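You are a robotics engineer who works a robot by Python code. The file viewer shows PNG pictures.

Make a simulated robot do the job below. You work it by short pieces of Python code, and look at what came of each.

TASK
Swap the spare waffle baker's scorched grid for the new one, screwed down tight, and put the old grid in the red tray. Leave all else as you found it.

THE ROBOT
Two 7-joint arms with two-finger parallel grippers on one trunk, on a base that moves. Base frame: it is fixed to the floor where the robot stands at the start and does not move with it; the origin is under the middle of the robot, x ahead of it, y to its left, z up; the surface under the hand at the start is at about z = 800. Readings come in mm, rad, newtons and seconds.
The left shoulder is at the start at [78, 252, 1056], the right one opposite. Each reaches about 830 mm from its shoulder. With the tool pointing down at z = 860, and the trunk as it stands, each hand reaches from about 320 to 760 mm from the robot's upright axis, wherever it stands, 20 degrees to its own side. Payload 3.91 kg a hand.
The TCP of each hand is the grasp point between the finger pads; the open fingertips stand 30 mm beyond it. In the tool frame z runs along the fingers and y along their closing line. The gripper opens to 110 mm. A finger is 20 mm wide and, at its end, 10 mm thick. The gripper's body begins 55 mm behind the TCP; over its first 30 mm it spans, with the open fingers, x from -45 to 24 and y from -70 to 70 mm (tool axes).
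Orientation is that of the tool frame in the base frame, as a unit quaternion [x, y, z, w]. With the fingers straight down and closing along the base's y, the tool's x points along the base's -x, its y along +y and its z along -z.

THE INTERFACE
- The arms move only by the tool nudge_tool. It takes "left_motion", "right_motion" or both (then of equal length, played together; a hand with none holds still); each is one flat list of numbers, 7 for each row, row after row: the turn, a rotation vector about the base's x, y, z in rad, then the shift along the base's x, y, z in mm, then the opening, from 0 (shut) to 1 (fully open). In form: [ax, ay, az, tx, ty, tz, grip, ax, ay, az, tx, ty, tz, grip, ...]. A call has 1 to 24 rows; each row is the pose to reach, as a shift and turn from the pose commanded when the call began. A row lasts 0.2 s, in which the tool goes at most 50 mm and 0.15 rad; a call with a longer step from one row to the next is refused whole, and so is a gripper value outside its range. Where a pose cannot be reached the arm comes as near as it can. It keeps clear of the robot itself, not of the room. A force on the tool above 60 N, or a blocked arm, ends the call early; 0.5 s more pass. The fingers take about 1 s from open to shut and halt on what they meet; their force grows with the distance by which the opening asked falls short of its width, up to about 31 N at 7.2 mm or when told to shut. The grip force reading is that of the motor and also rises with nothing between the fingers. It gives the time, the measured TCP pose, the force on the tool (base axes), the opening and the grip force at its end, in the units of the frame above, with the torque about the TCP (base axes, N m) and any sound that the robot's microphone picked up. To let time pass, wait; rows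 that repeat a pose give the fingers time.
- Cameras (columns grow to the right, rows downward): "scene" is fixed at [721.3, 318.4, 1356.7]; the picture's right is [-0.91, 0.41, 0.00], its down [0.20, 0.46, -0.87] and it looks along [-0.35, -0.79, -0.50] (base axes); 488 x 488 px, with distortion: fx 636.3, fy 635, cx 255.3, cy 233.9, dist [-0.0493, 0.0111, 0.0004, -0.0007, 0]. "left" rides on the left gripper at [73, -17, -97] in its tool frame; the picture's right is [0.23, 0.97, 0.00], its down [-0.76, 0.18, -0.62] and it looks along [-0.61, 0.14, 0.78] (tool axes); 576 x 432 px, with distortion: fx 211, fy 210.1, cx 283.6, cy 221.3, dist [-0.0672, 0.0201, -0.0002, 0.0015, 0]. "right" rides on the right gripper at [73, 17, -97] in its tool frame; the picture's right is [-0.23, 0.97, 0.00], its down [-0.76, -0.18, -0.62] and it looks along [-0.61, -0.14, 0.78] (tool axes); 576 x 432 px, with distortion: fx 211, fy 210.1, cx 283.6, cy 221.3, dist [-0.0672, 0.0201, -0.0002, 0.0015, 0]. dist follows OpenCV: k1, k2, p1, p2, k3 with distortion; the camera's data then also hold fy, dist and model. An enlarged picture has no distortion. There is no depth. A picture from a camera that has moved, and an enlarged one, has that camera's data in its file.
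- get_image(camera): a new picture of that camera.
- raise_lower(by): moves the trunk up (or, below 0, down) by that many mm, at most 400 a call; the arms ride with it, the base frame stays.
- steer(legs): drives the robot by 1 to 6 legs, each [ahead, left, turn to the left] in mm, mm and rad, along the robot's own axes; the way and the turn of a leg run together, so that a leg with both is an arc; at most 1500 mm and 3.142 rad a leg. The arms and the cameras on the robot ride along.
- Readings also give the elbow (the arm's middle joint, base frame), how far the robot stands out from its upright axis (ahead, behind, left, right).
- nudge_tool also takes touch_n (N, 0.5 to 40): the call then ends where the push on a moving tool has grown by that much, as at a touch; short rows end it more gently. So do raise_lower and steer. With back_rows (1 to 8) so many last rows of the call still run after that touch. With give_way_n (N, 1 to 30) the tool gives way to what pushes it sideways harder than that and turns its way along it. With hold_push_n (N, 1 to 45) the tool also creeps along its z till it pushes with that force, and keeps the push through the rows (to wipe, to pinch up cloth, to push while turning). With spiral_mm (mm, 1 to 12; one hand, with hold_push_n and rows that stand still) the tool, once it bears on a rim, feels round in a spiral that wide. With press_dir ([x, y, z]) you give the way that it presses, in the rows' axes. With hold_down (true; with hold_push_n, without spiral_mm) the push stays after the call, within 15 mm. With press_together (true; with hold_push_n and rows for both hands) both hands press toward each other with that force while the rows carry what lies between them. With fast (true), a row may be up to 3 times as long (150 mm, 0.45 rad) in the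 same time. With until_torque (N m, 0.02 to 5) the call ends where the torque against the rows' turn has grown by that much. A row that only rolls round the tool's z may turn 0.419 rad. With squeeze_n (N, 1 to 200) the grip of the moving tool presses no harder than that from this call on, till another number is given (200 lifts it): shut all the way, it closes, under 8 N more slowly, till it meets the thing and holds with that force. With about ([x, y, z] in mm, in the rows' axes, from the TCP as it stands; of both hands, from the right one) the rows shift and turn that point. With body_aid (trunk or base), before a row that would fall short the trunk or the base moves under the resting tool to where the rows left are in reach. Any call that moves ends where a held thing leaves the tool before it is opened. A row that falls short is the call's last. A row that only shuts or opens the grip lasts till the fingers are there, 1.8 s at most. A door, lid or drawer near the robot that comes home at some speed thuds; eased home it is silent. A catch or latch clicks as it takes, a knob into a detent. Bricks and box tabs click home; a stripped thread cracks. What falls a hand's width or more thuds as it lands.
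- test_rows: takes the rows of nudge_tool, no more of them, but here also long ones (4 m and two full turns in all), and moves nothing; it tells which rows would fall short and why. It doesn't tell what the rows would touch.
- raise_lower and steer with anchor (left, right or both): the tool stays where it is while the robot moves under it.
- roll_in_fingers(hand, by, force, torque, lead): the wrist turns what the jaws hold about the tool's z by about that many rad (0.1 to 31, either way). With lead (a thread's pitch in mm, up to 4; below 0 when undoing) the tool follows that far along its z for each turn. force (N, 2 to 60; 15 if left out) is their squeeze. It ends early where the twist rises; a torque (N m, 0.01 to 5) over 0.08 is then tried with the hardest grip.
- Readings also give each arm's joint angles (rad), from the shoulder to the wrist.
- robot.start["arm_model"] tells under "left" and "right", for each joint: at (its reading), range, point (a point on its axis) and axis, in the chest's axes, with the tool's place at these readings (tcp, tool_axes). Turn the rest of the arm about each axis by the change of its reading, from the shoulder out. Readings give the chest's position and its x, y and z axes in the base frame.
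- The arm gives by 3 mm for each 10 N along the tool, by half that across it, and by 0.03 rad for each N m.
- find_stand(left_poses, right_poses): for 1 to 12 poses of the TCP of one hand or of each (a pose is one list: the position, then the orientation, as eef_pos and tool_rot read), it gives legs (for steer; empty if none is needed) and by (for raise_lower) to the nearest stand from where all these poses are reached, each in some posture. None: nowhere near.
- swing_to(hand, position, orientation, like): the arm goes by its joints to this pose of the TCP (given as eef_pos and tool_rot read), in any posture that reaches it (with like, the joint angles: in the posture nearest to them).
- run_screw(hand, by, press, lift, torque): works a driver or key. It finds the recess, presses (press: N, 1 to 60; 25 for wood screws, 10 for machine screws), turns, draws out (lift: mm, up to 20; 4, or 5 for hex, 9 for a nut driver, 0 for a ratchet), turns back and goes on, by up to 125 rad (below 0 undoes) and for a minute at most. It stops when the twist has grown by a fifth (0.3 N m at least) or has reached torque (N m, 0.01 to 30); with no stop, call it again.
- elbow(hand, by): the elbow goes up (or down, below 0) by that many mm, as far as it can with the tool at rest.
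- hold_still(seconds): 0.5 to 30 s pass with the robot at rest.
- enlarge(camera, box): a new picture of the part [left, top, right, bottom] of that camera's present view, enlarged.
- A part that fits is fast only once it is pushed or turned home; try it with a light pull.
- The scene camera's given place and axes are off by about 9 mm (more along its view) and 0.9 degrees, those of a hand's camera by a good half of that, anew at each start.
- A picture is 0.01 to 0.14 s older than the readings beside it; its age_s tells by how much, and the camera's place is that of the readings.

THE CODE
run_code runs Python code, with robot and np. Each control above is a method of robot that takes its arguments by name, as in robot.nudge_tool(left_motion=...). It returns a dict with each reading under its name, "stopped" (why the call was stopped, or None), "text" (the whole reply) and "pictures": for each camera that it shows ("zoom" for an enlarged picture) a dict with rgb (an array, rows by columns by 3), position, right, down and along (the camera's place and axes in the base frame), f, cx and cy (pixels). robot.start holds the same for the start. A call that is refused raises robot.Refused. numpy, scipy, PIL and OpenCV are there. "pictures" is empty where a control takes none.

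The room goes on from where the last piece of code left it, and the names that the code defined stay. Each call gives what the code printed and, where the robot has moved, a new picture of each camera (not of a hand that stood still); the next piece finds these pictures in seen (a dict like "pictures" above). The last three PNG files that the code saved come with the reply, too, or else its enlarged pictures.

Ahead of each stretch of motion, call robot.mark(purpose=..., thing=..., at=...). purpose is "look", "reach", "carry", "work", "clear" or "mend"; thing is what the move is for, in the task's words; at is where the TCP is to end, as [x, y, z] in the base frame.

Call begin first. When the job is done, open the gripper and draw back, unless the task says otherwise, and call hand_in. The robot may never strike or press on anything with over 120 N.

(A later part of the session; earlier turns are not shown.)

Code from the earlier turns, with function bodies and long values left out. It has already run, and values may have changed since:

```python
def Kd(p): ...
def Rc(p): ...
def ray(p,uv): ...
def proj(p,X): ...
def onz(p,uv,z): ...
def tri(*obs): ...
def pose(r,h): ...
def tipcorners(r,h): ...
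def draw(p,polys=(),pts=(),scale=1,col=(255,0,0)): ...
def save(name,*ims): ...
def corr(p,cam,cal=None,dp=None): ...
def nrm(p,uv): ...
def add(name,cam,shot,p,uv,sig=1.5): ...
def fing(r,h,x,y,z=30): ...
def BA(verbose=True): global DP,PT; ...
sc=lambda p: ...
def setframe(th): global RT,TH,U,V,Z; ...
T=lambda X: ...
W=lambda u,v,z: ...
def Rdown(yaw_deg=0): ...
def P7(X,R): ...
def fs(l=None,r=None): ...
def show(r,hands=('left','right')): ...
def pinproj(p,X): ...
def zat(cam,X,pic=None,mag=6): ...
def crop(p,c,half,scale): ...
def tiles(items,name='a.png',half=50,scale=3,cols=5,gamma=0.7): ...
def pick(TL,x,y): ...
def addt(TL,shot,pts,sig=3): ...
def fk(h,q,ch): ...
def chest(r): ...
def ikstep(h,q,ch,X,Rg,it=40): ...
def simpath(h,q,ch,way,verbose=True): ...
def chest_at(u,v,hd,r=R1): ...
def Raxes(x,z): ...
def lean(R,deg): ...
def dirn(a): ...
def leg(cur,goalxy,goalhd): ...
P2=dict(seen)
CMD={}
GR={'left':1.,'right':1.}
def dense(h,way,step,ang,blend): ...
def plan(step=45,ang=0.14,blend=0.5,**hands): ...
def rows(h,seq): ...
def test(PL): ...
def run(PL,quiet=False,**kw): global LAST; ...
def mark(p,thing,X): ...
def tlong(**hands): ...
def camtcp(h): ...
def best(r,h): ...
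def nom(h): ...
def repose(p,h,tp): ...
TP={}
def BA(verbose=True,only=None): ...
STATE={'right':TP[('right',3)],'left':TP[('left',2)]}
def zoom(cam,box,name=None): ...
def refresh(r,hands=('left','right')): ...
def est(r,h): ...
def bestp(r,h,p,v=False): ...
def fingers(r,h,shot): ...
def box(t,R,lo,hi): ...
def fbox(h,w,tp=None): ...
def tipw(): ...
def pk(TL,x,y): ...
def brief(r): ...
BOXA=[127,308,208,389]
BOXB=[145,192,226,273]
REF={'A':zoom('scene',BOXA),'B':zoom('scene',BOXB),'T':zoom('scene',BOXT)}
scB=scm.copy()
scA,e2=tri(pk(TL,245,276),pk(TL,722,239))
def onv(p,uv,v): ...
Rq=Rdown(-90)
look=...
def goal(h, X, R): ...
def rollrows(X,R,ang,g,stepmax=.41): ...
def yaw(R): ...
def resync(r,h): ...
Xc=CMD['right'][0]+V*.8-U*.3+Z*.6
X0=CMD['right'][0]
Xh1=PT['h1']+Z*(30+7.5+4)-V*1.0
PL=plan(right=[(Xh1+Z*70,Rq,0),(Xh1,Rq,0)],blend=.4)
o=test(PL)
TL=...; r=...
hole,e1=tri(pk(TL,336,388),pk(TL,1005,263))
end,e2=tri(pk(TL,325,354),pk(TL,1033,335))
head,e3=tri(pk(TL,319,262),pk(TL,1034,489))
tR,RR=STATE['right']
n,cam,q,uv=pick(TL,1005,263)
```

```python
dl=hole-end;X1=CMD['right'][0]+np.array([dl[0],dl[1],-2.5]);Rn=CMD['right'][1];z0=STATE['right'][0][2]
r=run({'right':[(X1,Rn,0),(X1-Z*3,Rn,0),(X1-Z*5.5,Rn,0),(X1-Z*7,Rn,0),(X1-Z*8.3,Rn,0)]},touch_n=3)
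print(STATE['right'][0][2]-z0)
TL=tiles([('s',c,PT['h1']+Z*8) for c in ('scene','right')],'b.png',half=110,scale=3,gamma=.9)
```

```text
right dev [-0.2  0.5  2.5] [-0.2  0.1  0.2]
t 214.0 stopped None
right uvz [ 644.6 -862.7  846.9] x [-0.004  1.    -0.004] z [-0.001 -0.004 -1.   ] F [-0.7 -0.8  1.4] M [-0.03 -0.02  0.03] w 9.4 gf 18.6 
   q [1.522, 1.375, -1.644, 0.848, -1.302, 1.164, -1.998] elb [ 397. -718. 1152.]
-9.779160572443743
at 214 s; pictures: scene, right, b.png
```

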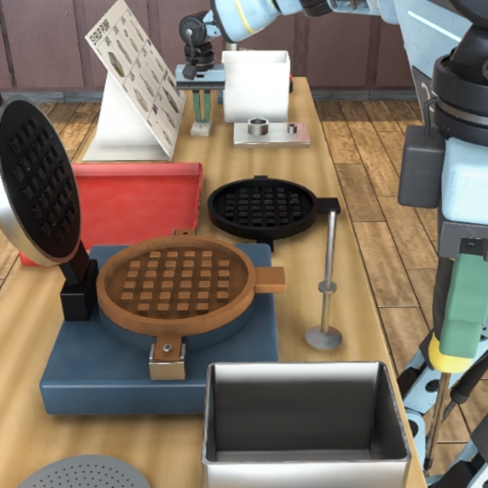

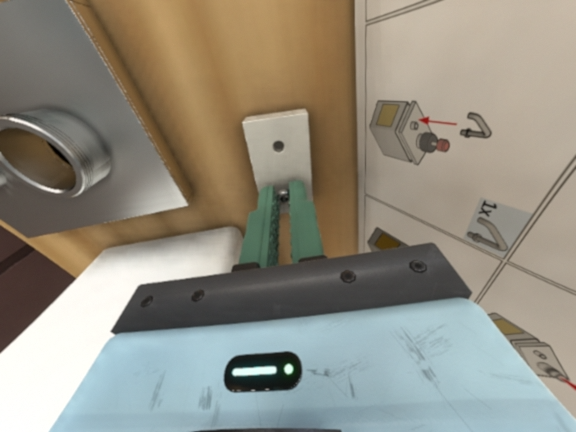

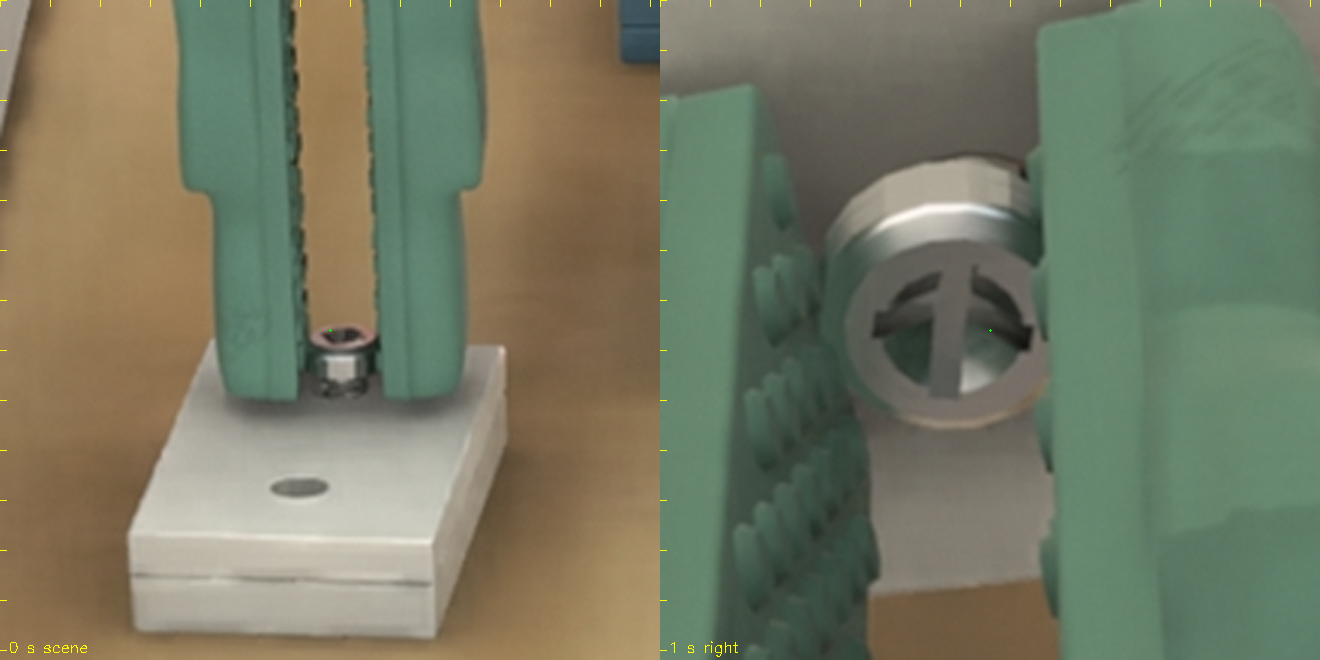

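```python
PUT1=(STATE['right'][0].copy(),CMD['right'][0].copy());X0=CMD['right'][0];Ra=Rdown(-105)
XgA=W(*T(scA)[:2],919.2)
mark('clear','first screw',X0+Z*70)
r=run({'right':[(X0,Rn,.19)]},quiet=True)
TL=tiles([('s',c,PT['h1']+Z*8) for c in ('scene','right')],'b.png',half=110,scale=2,gamma=.9)
PL=plan(right=[(X0+Z*75,None,.19),(W(635,-330,975),Rdown(-98),.19),(XgA+Z*58,Ra,.19),(XgA+Z*9,Ra,.19)],blend=.4);o=test(PL)
if 'every row' in o['text']:
    mark('reach','second screw of the scorched grid',XgA);r=run(PL)
    a_,b_=look(scA+Z*1)
```

```text
right dev [-0.1  0.6  2.4] [-0.22  0.09  0.22]
25 rows: every row is in reach
right dev [-1.8 -2.   1.5] [-0.09  0.08 -0.02]
right dev [-2.2 -1.1  0.7] [-0.02  0.16 -0.02]
t 220.5 stopped None
right uvz [628.7  43.  929.4] x [ 0.259  0.966 -0.001] z [-0.003 -0.    -1.   ] F [-0.7 -0.2 -0.1] M [-0.    0.01  0.02] w 20.9 gf 0.0 
   q [1.773, -0.26, -1.574, 0.986, -1.717, 1.518, 0.098] elb [ 553. -254. 1140.]
at 220 s; pictures: scene, right, b.png, a.png
```

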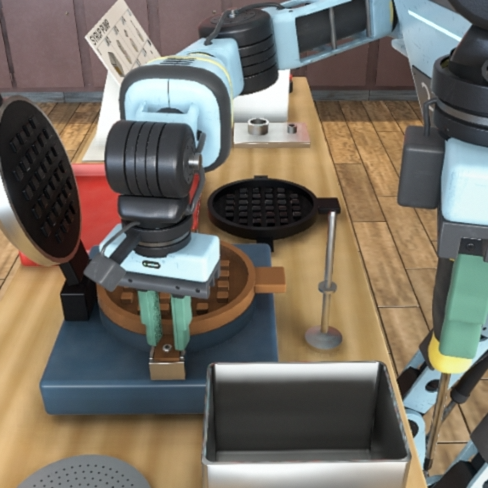

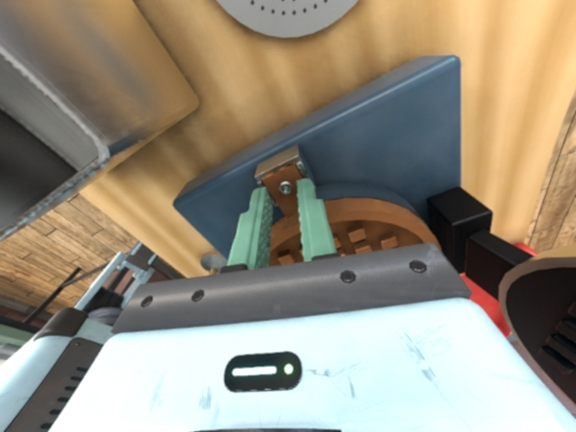

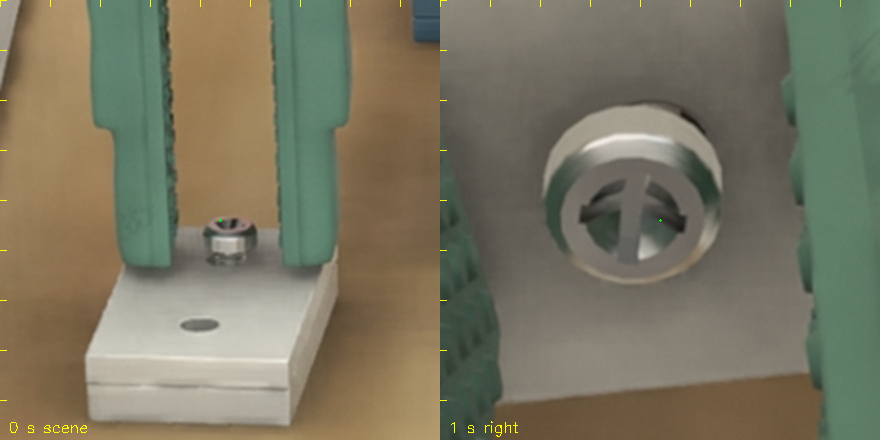

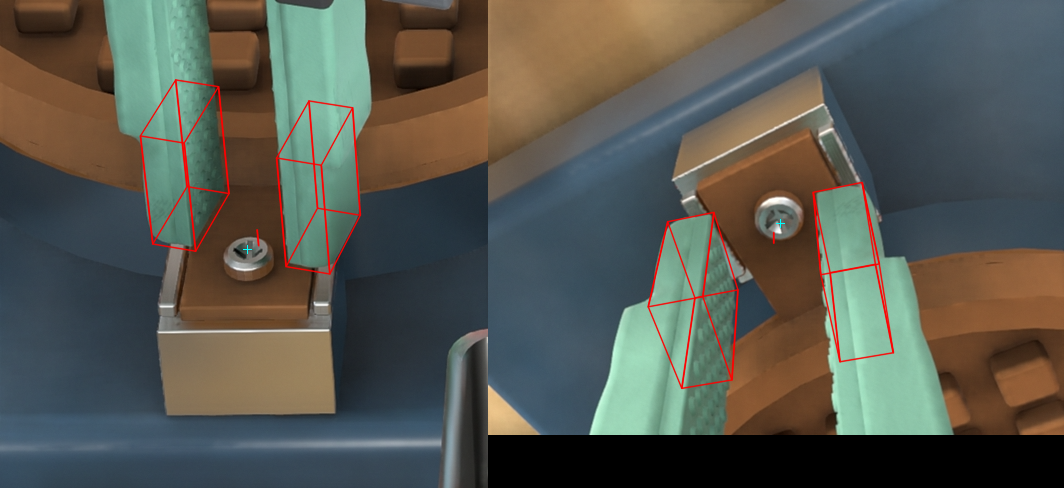

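```python
Xc=CMD['right'][0]+U*1.6+V*1.6-Z*9.6
r=run(plan(step=10,right=[(Xc,Ra,.19)]));CA=CMD['right'];SA=STATE['right']
look(scA+Z*1,name='a.png');print(T(SA[0]))
assert np.linalg.norm(SA[0]-XgA)<2
mark('work','second screw of the scorched grid',XgA+Z*8)
r=robot.roll_in_fingers(hand='right',by=-31,force=15,lead=-0.85);LAST=r;brief(r);show(r,('right',));resync(r,'right');refresh(r)
TL=tiles([('s',c,scA+Z*5) for c in ('scene','right','left')],'b.png',half=90,scale=3,gamma=.7)
```

```text
right dev [-1.2 -1.1  1.1] [-0.08  0.07  0.01]
t 221.1 stopped None
right uvz [632.4  45.1 920.6] x [ 0.259  0.966 -0.002] z [-0.001 -0.002 -1.   ] F [-0.   0.3  0.7] M [-0.03 -0.01  0.  ] w 20.9 gf 0.0 
   q [1.759, -0.272, -1.585, 0.955, -1.726, 1.503, 0.08] elb [ 547. -247. 1137.]
[631.915  44.814 919.739]
['t: 279.0', 'fingers rolled: -27.751', 'strokes: 10', 'stopped: it has come off its thread and is still held']
t 279.0 stopped it has come off its thread and is still held
right uvz [632.9  44.1 928.8] x [-0.683 -0.73   0.001] z [-0.011  0.009 -1.   ] F [-0.6 -0.2  0.5] M [ 0.03 -0.01  0.02] w 9.6 gf 15.5 
   q [1.838, -0.262, -1.679, 0.974, -1.592, 1.442, -2.562] elb [ 553. -254. 1157.]
at 279 s; pictures: scene, right, a.png, b.png
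```

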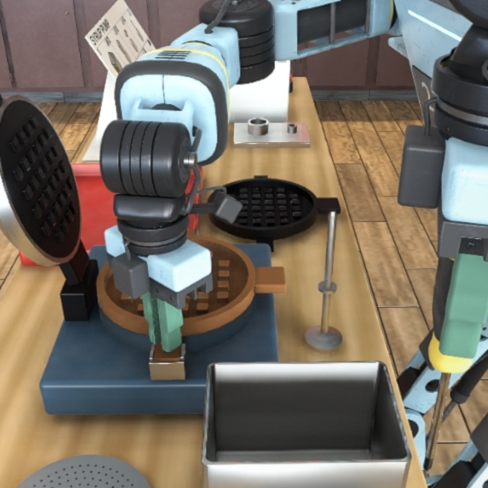

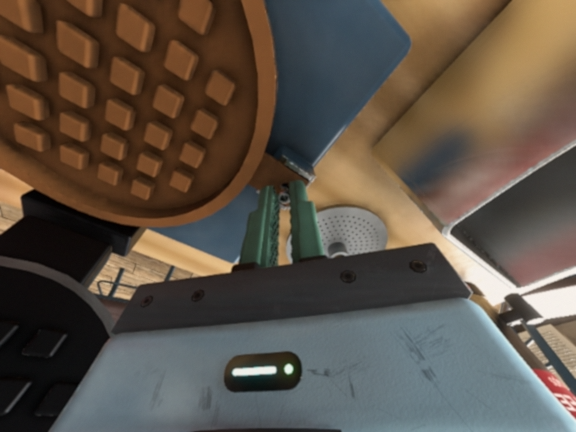

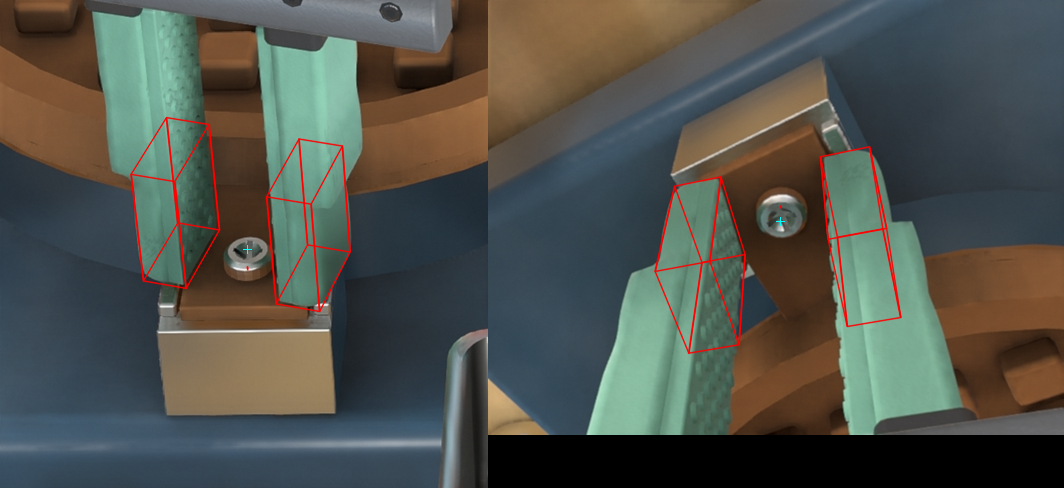

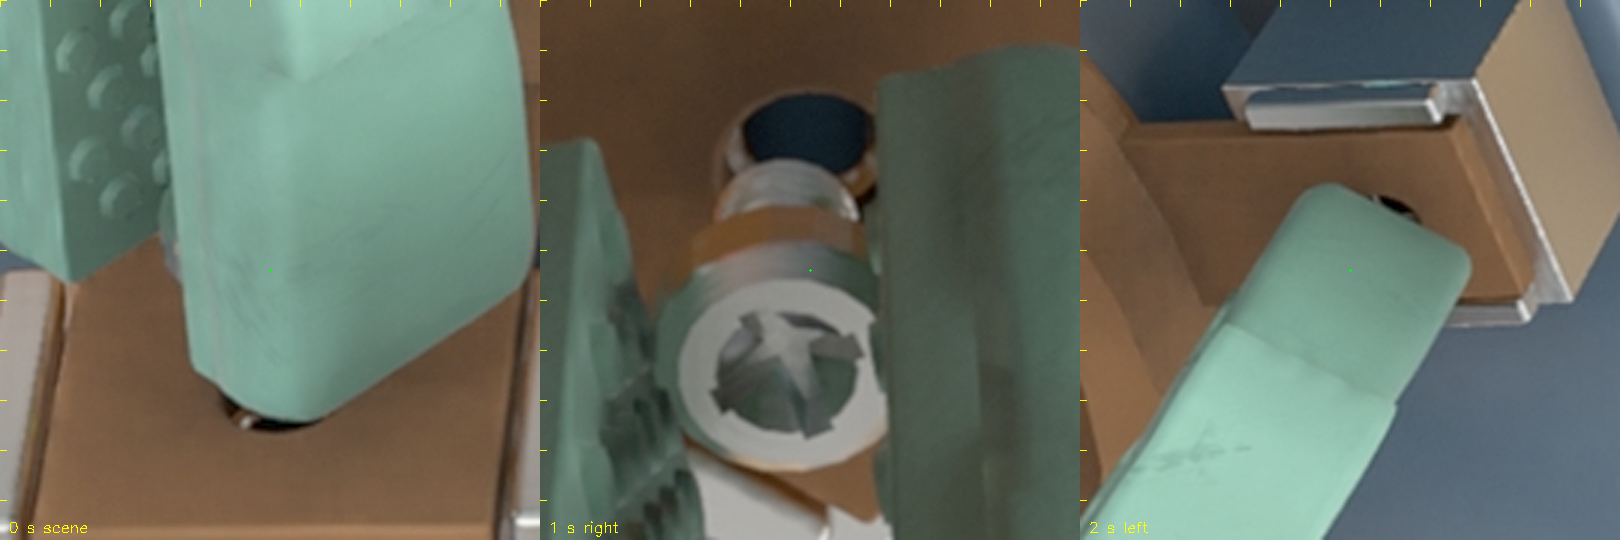

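```python
X0=CMD['right'][0];Xh2=PT['h2']+Z*(30+8.5+3.5)-U*1.5;print(GR)
PL=plan(step=48,right=[(X0+Z*45,None,0),(W(635,-330,965),Rdown(-25),0),(Xh2+Z*60,Rq,0),(Xh2,Rq,0)],blend=.4);o=test(PL)
if 'every row' in o['text']:
    mark('carry','second screw to the screw block',Xh2-Z*10);r=run(PL)
    TL=tiles([('s',c,PT['h2']+Z*6) for c in ('scene','right')],'b.png',half=110,scale=3,gamma=.9)
    REF['A0']=zoom('scene',BOXA);REF['B0']=zoom('scene',BOXB);refresh(r);REF['LA0']=zat('left',scA-Z*4);REF['LB0']=zat('left',scB-Z*4)
    save('a.png',REF['A0']['rgb'],REF['B0']['rgb'])
```

```text
{'left': 0.0, 'right': 0.0}
23 rows: every row is in reach
right dev [-2.9 -0.2 -0.8] [-0.11 -0.03 -0.09]
t 284.0 stopped None
right uvz [ 645.3 -828.6  854.4] x [ 0.001  1.    -0.001] z [ 0.002 -0.001 -1.   ] F [-0.1  0.6 -0.9] M [-0.01 -0.    0.02] w 9.5 gf 18.5 
   q [1.759, 1.442, -1.885, 1.073, -1.344, 1.131, -1.829] elb [ 382. -726. 1169.]
at 284 s; pictures: scene, right, b.png, a.png
```

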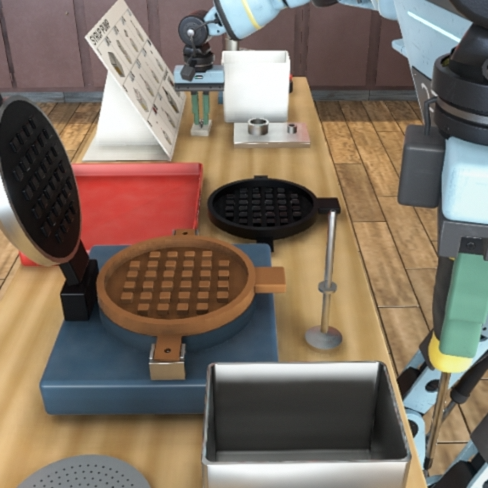

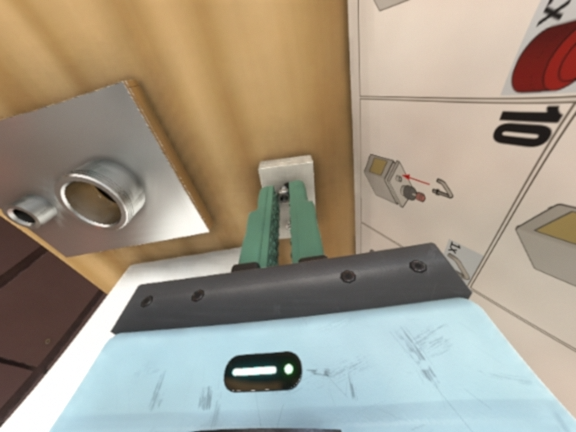

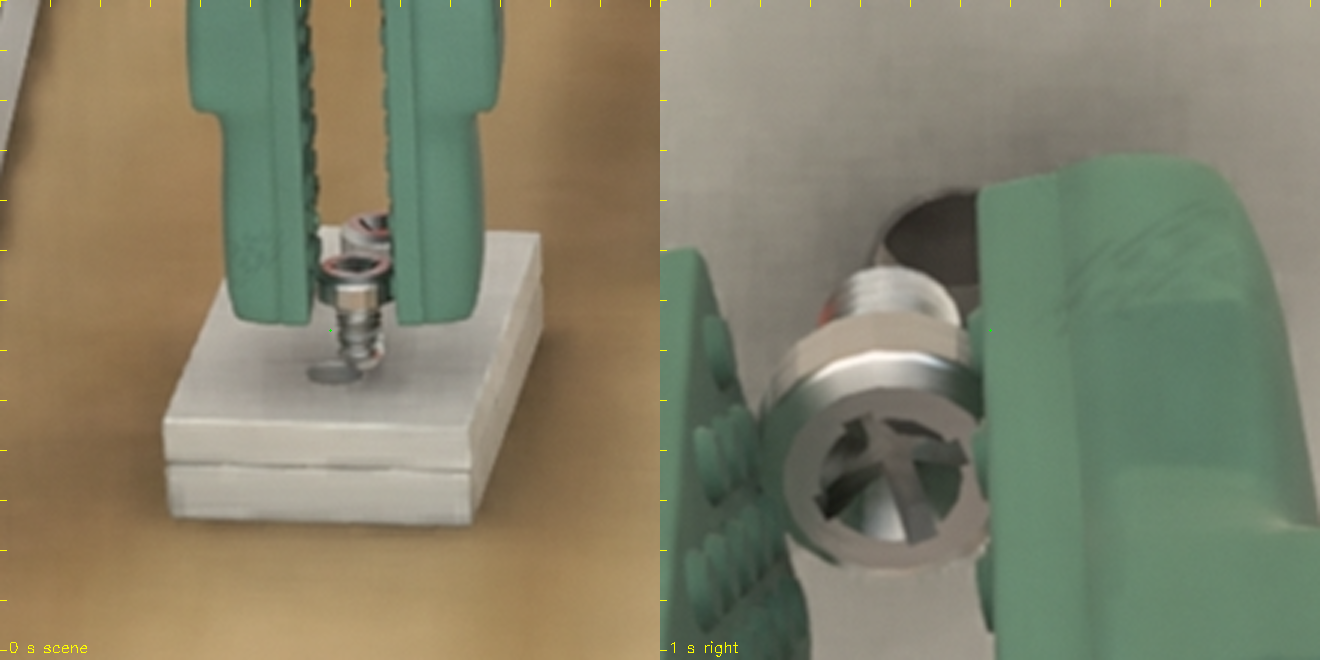

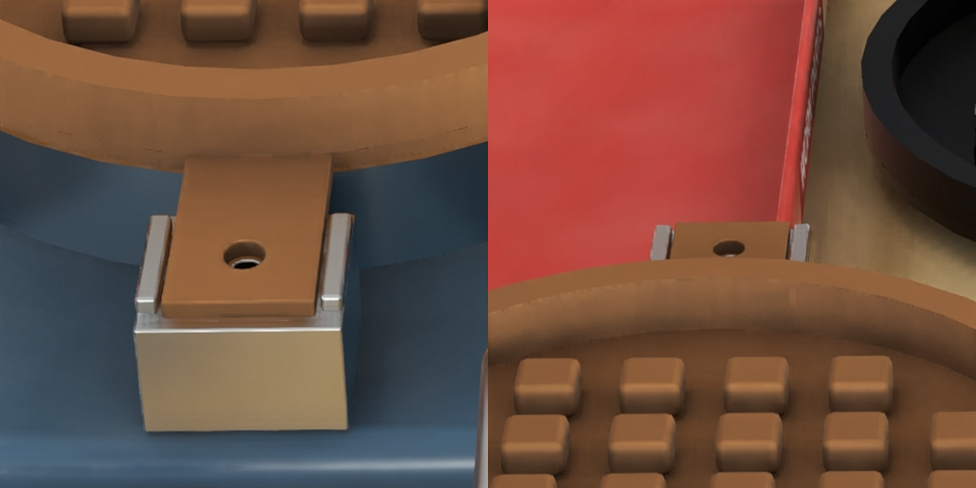

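```python
hole,e1=tri(pk(TL,335,373),pk(TL,962,269));end,e2=tri(pk(TL,361,357),pk(TL,889,328))
print(T(hole),T(end),e1,e2,T(hole-end))
dl=hole-end;X1=CMD['right'][0]+np.array([dl[0],dl[1],0])*.85
r=run({'right':[(X1,Rq,0)]})
TL=tiles([('s',c,PT['h2']+Z*6) for c in ('scene','right')],'b.png',half=110,scale=3,gamma=.9)
```

```text
[ 648.078 -827.772  812.977] [ 644.63  -828.884  814.762] [0.4, 0.4] [0.5, 0.5] [ 3.448  1.111 -1.785]
right dev [-3.   1.  -1.6] [-0.19 -0.07 -0.08]
t 284.5 stopped None
right uvz [ 648.3 -825.5  852.9] x [ 0.001  1.    -0.004] z [ 0.002 -0.004 -1.   ] F [ 0.5  0.5 -0.4] M [-0.01  0.01  0.01] w 9.5 gf 18.4 
   q [1.759, 1.438, -1.883, 1.075, -1.347, 1.131, -1.822] elb [ 385. -730. 1166.]
at 285 s; pictures: scene, b.png
```

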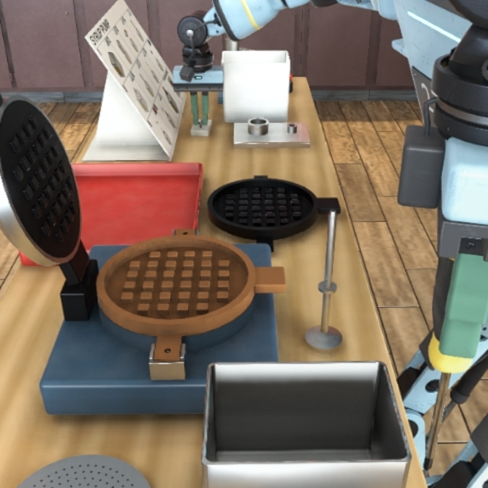

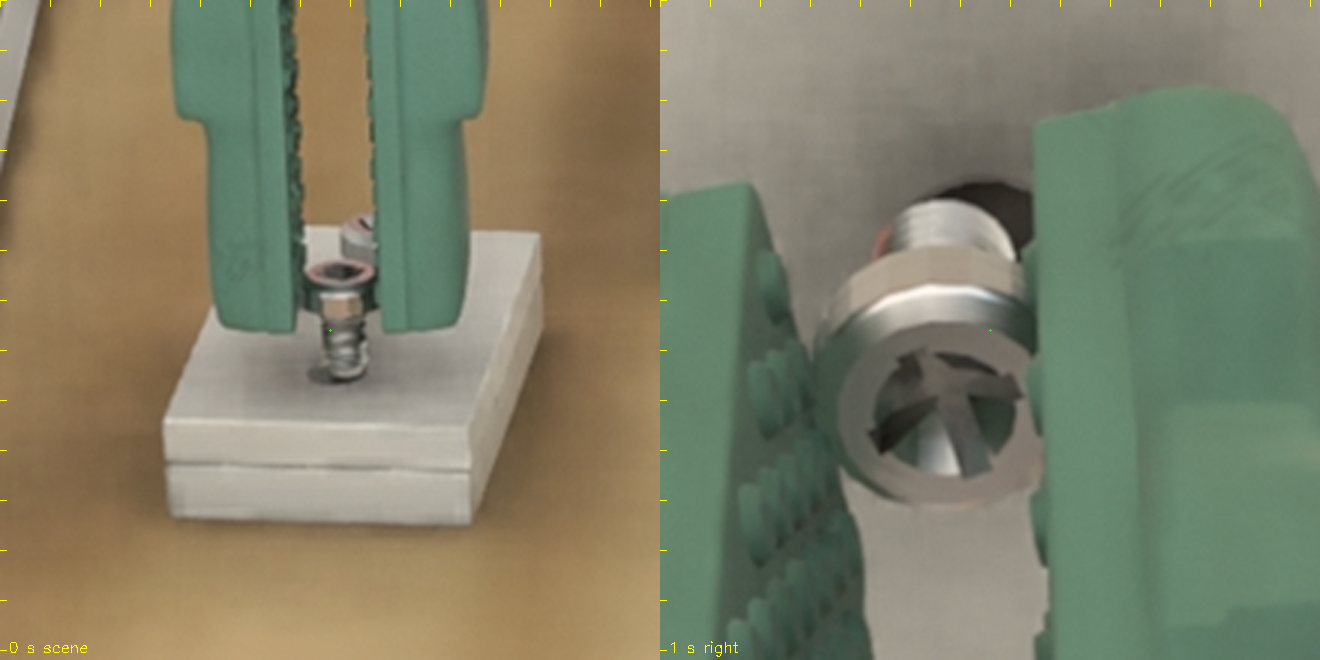

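```python
X1=CMD['right'][0]+U*1.3+Z*.2;z0=STATE['right'][0][2]
r=run({'right':[(X1,Rq,0),(X1-Z*1.5,Rq,0),(X1-Z*3.5,Rq,0),(X1-Z*5.5,Rq,0),(X1-Z*6.3,Rq,0)]},touch_n=3)
print(STATE['right'][0][2]-z0)
TL=tiles([('s',c,PT['h2']+Z*6) for c in ('scene','right')],'b.png',half=110,scale=3,gamma=.9)
```

```text
right dev [-1.6  0.8  3.7] [-0.05 -0.03 -0.05]
!! ['t: 285.9', "right joints allow a turn about the tool's z of: [4.712, -1.047]", "stopped in row 4 (right hand): the force on the tool changed by as much as was asked; the commanded pose now lies on the row's line, as far along as the tool got"]
t 285.9 stopped stopped in row 4 (right hand): the force on the tool changed by as much as was asked; the commanded pose now lies on the row's line, as far along as the tool got
right uvz [ 650.7 -826.   851.5] x [-0.001  1.    -0.001] z [ 0.002 -0.001 -1.   ] F [-0.8  0.5  0.7] M [ 0.01  0.03 -0.02] w 9.5 gf 18.7 
   q [1.754, 1.428, -1.881, 1.059, -1.34, 1.131, -1.829] elb [ 386. -724. 1168.]
-0.7362781068153481
at 286 s; pictures: scene, b.png
```

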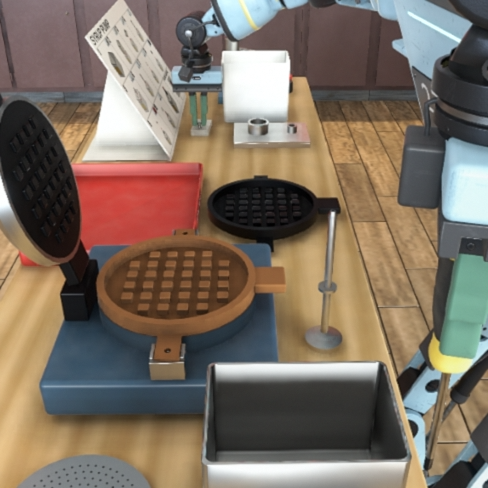

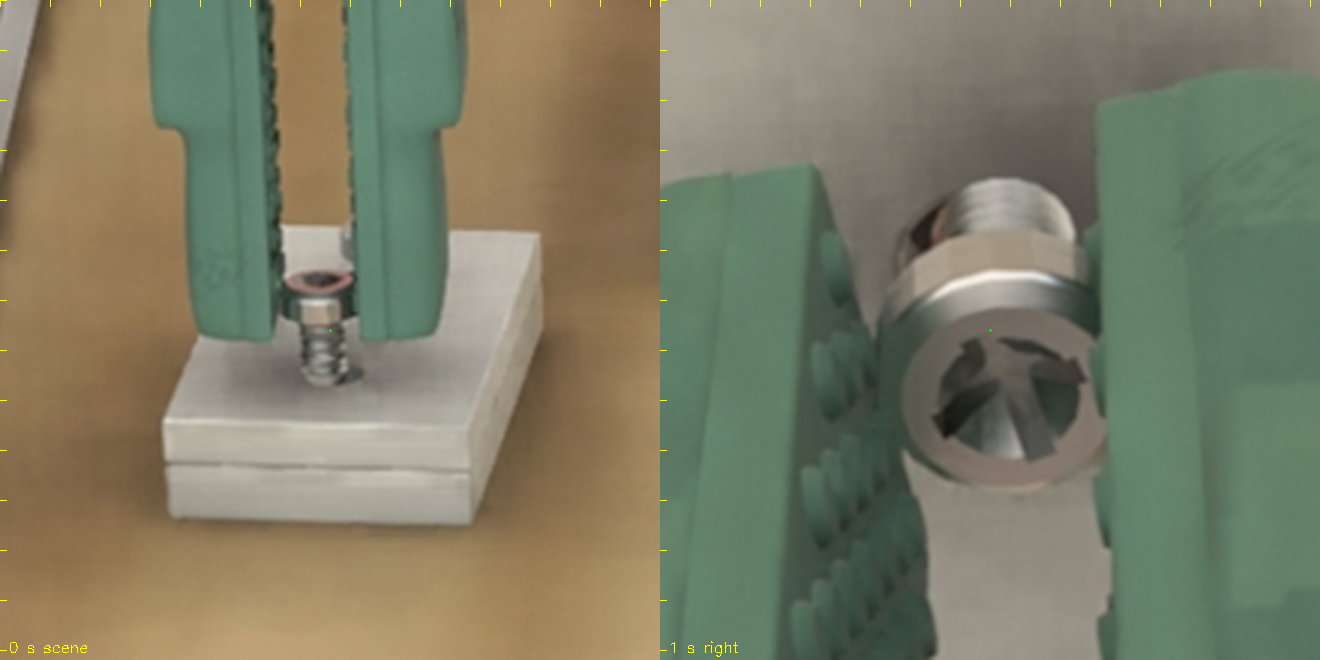

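```python
X1=CMD['right'][0]-U*1.0-V*.7;Rn=CMD['right'][1];z0=STATE['right'][0][2]
r=run({'right':[(X1,Rn,0),(X1-Z*1,Rn,0)]},touch_n=3)
print(STATE['right'][0][2]-z0)
TL=tiles([('s',c,PT['h2']+Z*6) for c in ('scene','right')],'b.png',half=110,scale=3,gamma=.9)
```

```text
right dev [ 0.5 -1.1  0.1] [-0.07 -0.04 -0.02]
t 286.6 stopped None
right uvz [ 649.6 -828.7  850.2] x [ 0.001  1.    -0.001] z [ 0.002 -0.001 -1.   ] F [ 0.1  0.6 -0.7] M [ 0.02 -0.01  0.01] w 9.5 gf 18.4 
   q [1.749, 1.426, -1.881, 1.051, -1.335, 1.127, -1.836] elb [ 385. -724. 1169.]
-0.9470628003172123
at 287 s; pictures: scene, b.png
```

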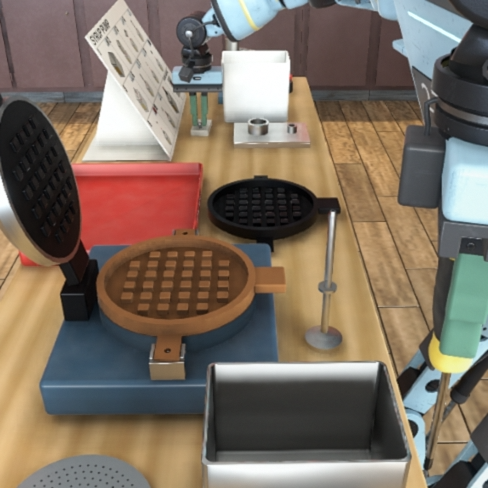

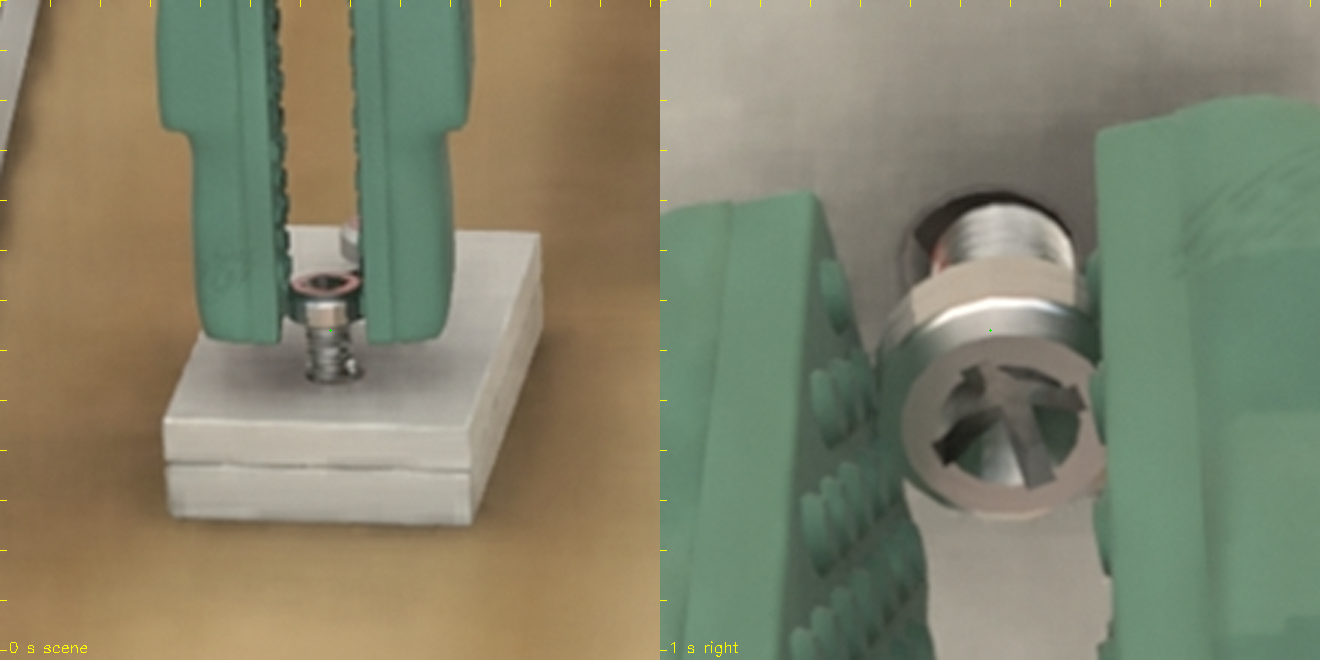

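```python
X1=CMD['right'][0]-U*.3;z0=STATE['right'][0][2]
r=run({'right':[(X1-Z*2,Rn,0),(X1-Z*4,Rn,0),(X1-Z*5.5,Rn,0)]},touch_n=3)
print(STATE['right'][0][2]-z0)
TL=tiles([('s',c,PT['h2']+Z*6) for c in ('scene','right')],'b.png',half=110,scale=2,gamma=.9)
zt_=zoom('scene',[10,140,220,350],'a.png')
p2=corr(repose(P2['right'],'right',TP[('right',2)]),'right');l2=corr(repose(P2['left'],'left',TP[('left',2)]),'left')
for a_,b_ in [((239,146),(54,22)),((382,138),(231,94)),((255,233),(83,159)),((365,228),(209,196))]:
    X,e=tri((p2,a_),(l2,b_));print(T(X),e)
```

```text
right dev [-0.8 -1.2  0.6] [-0.09 -0.03  0.03]
!! ['t: 288.1', "right joints allow a turn about the tool's z of: [4.712, -1.047]", "stopped in row 3 (right hand): the force on the tool changed by as much as was asked; the commanded pose now lies on the row's line, as far along as the tool got"]
t 288.1 stopped stopped in row 3 (right hand): the force on the tool changed by as much as was asked; the commanded pose now lies on the row's line, as far along as the tool got
right uvz [ 648.3 -827.7  846.1] x [-0.001  1.    -0.001] z [ 0.002 -0.001 -1.   ] F [-0.   0.6 -0.1] M [0.01 0.02 0.02] w 9.5 gf 19.1 
   q [1.735, 1.421, -1.883, 1.045, -1.326, 1.115, -1.84] elb [ 387. -724. 1164.]
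-4.960666742509034
[ 629.786 -581.68   833.026] [0.4, 0.4]
[ 629.802 -260.648  828.333] [3.0, 3.0]
[ 898.839 -585.754  829.722] [2.3, 2.3]
[ 890.52  -258.26   836.699] [0.3, 0.3]
at 288 s; pictures: scene, right, b.png, a.png
```

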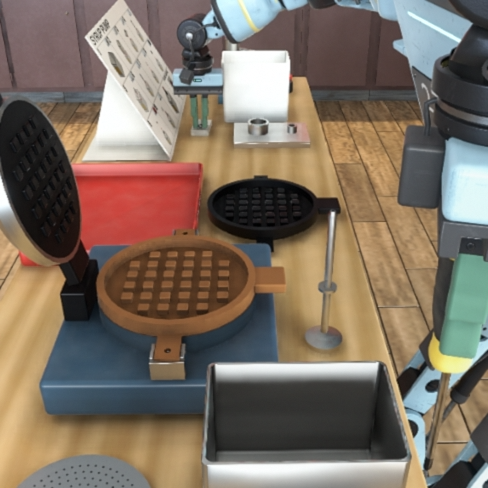

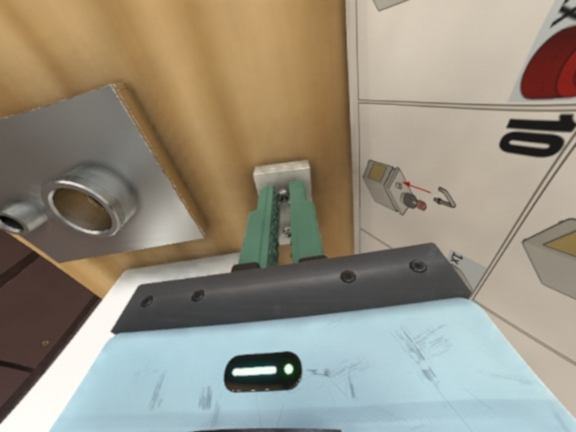

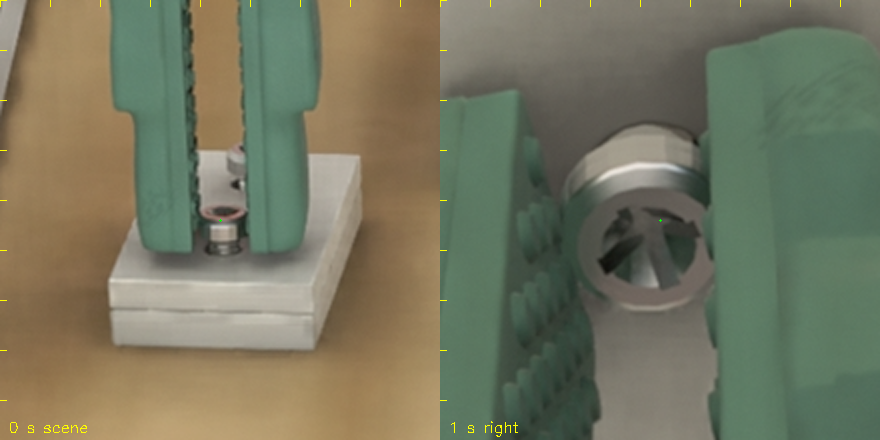

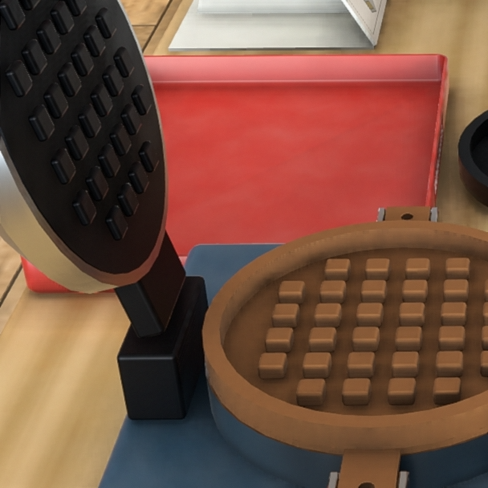

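```python
PUT2=(STATE['right'][0].copy(),CMD['right'][0].copy())
C_OLD=(scA+scB)/2;C_OLD[2]=888.6
C_NEW=(PT['nhole-']+PT['nhole+'])/2;print(T(C_OLD),T(C_NEW),T(PT['nhole+']-PT['nhole-']),T(scA-scB))
C_TRAY=W(781,-421.5,816)
def tabpose(C,ln,yw=-180):
    R=lean(Rdown(yw),ln);s=np.tan(np.radians(ln))
    g=C-U*(101+10/np.cos(np.radians(ln))+max(0,16*s))+Z*5.4
    return g-R[:,2]*(30-(7+10*np.sin(np.radians(abs(ln))))/np.cos(np.radians(ln))-1),R
X0=CMD['right'][0]
for ln in (0,10,15,20,25):
    (Xo,R),(Xt,_),(Xn,_)=[tabpose(C,ln) for C in (C_OLD,C_TRAY,C_NEW)]
    print(ln,T(Xo).round(1),'lowest',min((Xn+R@np.array([x,0,30]))[2] for x in (-10,10)).round(1),end=' ')
    tlong(right=[(X0+Z*70,Rn,.3),(Xo+Z*70,R,.55),(Xo,R,.55),(Xo+Z*50,R,.4),(Xo+Z*50-V*300,R,.4),(Xt+Z*60,R,.4),(Xt,R,.4),(Xt+Z*60,R,.55),(Xn+Z*60,R,.55),(Xn,R,.55),(Xn+Z*60,R,.4),(Xo+Z*50-V*280,R,.4),(Xo+Z*50,R,.4),(Xo,R,.4)])
```

```text
[631.642 -83.591 888.6  ] [ 512.693 -423.309  813.288] [ -0.586 255.907   0.313] [ -0.212 255.789   0.679]
0 [520.6 -83.6 916. ] lowest 810.7 right hand would fall short: row 9, 10, 11, 12 (row 9: joint 4 at its end (1 is at the shoulder); short by 99.0 mm and 0.0 rad; another posture of the arm reaches the last pose; with body_aid the robot looks for a place from which the rows are in reach)
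10 [521.2 -83.6 913.8] lowest 807.2 right hand would fall short: row 9, 10, 11, 12 (row 9: joint 4 at its end (1 is at the shoulder); short by 62.0 mm and 0.0 rad; another posture of the arm reaches the last pose; with body_aid the robot looks for a place from which the rows are in reach)
15 [520.9 -83.6 912.4] lowest 805.5 right hand would fall short: row 9, 10, 11, 12 (row 9: joint 4 at its end (1 is at the shoulder); short by 44.0 mm and 0.0 rad; another posture of the arm reaches the last pose; with body_aid the robot looks for a place from which the rows are in reach)
20 [520.3 -83.6 910.8] lowest 803.9 right hand would fall short: row 9, 10, 11 (row 9: joint 4 at its end (1 is at the shoulder); short by 25.0 mm and 0.0 rad; another posture of the arm reaches the last pose; with body_aid the robot looks for a place from which the rows are in reach)
25 [519.2 -83.6 909.1] lowest 802.3 right hand would fall short: row 9, 11 (row 9: joint 4 at its end (1 is at the shoulder); short by 7.0 mm and 0.0 rad; another posture of the arm reaches the last pose; with body_aid the robot looks for a place from which the rows are in reach)
at 288 s; pictures: scene
```

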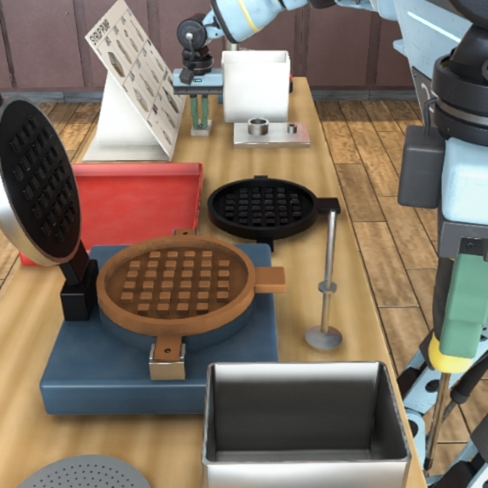

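```python
LN=29
def tabpose(C,ln=LN,yw=-180):
    R=lean(Rdown(yw),ln);s=np.tan(np.radians(ln));c=np.cos(np.radians(ln))
    g=C-U*(100.5+10/c+16*s)+Z*5.4
    return g-R[:,2]*(30-(5.5+10*np.sin(np.radians(ln)))/c),R
(Xo,Rg),(Xt,_),(Xn,_)=[tabpose(C) for C in (C_OLD,C_TRAY,C_NEW)]
print(T(Xo),[T(Xn+Rg@np.array([x,0,30])) for x in (-10,10)])
tlong(right=[(X0+Z*70,Rn,.3),(Xo+Z*70,Rg,.55),(Xo,Rg,.55),(Xo+Z*50,Rg,.4),(Xo+Z*50-V*300,Rg,.4),(Xt+Z*60,Rg,.4),(Xt,Rg,.4),(Xt+Z*60,Rg,.55),(Xn+Z*50,Rg,.55),(Xn,Rg,.55),(Xn+Z*50,Rg,.4),(Xo+Z*50-V*300,Rg,.4),(Xo+Z*50,Rg,.4),(Xo,Rg,.4)])
PL=plan(step=48,right=[(X0+Z*75,None,.22),(W(560,-400,965),lean(Rdown(-140),14),.55),(Xo+Z*55,Rg,.55),(Xo,Rg,.52)],blend=.4);o=test(PL)
print([T(X+R@np.array([0,0,30])).round().tolist() for X,R,g in PL['right']])
if 'every row' in o['text']:
    mark('clear','second screw',X0+Z*70)
    r=run({'right':[(X0,Rn,.19)]},quiet=True,squeeze_n=200)
    PL=plan(step=48,right=[(X0+Z*75,None,.22),(W(560,-400,965),lean(Rdown(-140),14),.55),(Xo+Z*55,Rg,.55),(Xo,Rg,.52)],blend=.4)
    mark('reach','scorched grid',Xo);r=run(PL);refresh(r)
    zoom('scene',[130,150,360,380],'a.png');look(C_OLD-U*120+Z*11.4,name='b.png',mag=(4,2.2))
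```

```text
[519.648 -83.591 909.89 ] [array([ 377.408, -423.309,  813.188]), array([ 394.901, -423.309,  803.492])]
every row is in reach
20 rows: every row is in reach
[[648.0, -828.0, 842.0], [646.0, -821.0, 883.0], [638.0, -784.0, 896.0], [628.0, -739.0, 901.0], [618.0, -693.0, 905.0], [608.0, -647.0, 910.0], [597.0, -602.0, 915.0], [587.0, -556.0, 920.0], [577.0, -510.0, 924.0], [567.0, -464.0, 929.0], [557.0, -418.0, 934.0], [548.0, -371.0, 936.0], [541.0, -325.0, 936.0], [534.0, -278.0, 937.0], [527.0, -232.0, 937.0], [520.0, -185.0, 938.0], [513.0, -138.0, 938.0], [507.0, -95.0, 934.0], [505.0, -84.0, 905.0], [505.0, -84.0, 884.0]]
right dev [0.2 1.3 1. ] [-0.09 -0.    0.05]
right dev [0.2 1.3 1.5] [ 0.07 -0.21 -0.03]
t 293.0 stopped None
right uvz [520.3 -82.8 911.4] x [ 0.876  0.001 -0.482] z [-0.482  0.001 -0.876] F [-0.2 -0.4 -0.4] M [-0.01 -0.   -0.03] w 59.0 gf 0.0 
   q [1.813, 0.15, -1.754, 1.576, -1.185, 1.377, 1.504] elb [ 591. -384. 1141.]
at 293 s; pictures: scene, right, a.png, b.png
```

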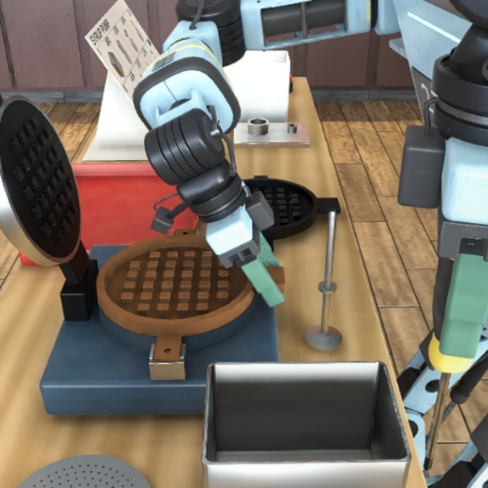

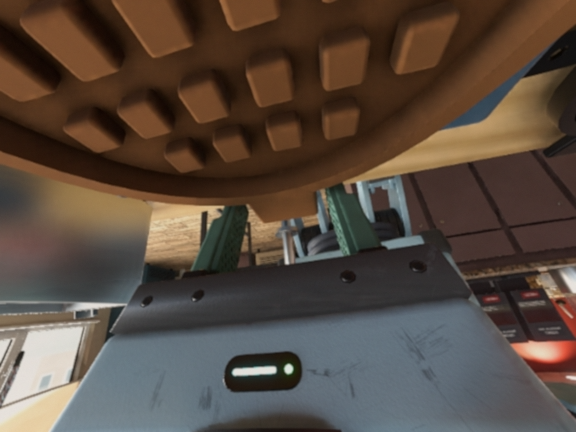

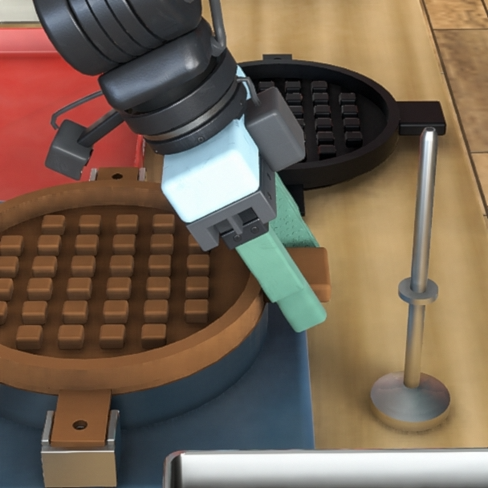

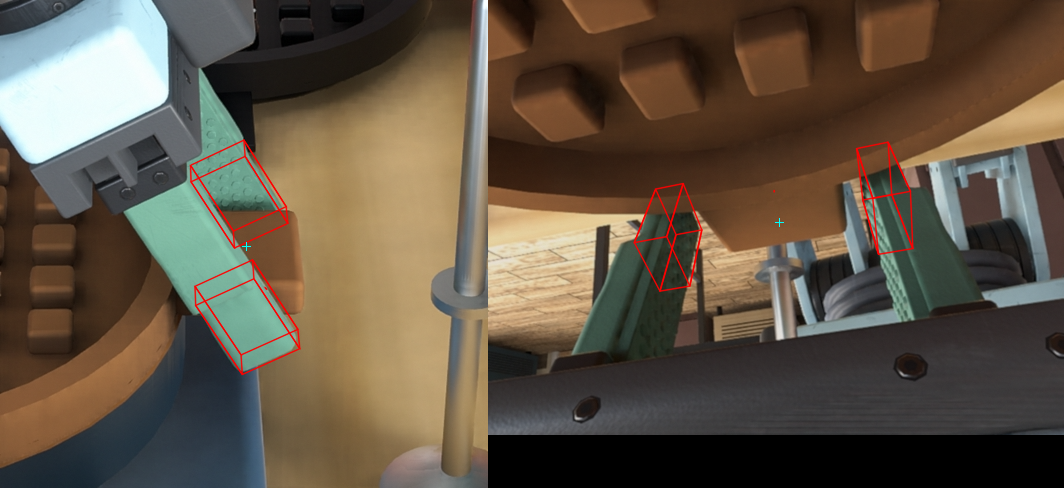

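```python
Xo2=Xo-V*1.0-Z*1.2
mark('reach','scorched grid',Xo)
r=run({'right':[(Xo2,Rg,.45),(Xo2,Rg,0)]});SOLD=STATE['right'];COLD=CMD['right'];F0=np.array(r['right_force']);M0=np.array(r['right_ft_torque'])
zg0=zoom('right',[60,0,500,330]);zs0=zoom('scene',[80,190,300,410])
mark('carry','scorched grid',Xt)
r=run({'right':[(Xo2+Z*z,Rg,0) for z in (3,8,15,22,26)]});brief(r)
zg1=zoom('right',[60,0,500,330]);zs1=zoom('scene',[80,190,300,410]);save('a.png',zs0['rgb'],zs1['rgb']);save('b.png',zg0['rgb'],zg1['rgb'])
```

```text
right dev [0.7 0.7 1.3] [ 0.17 -0.25 -0.07]
t 294.1 stopped None
right uvz [521.6 -84.9 910.6] x [ 0.876  0.001 -0.482] z [-0.482  0.003 -0.876] F [0.1 0.  0.3] M [-0.01 -0.02  0.  ] w 43.7 gf 31.1 
   q [1.812, 0.154, -1.756, 1.58, -1.189, 1.375, 1.504] elb [ 593. -384. 1142.]
right dev [0.6 0.7 0.4] [ 0.12 -0.19 -0.05]
t 295.7 stopped None
right uvz [520.2 -85.3 934.9] x [ 0.876 -0.001 -0.482] z [-0.482  0.004 -0.876] F [ 0.8  1.  -4.8] M [-0.    0.29  0.01] w 44.0 gf 31.4 
   q [1.848, 0.162, -1.724, 1.606, -1.155, 1.403, 1.527] elb [ 595. -384. 1155.]
['t: 295.7', "right joints allow a turn about the tool's z of: [2.094, -4.538]"]
at 296 s; pictures: scene, right, a.png, b.png
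```

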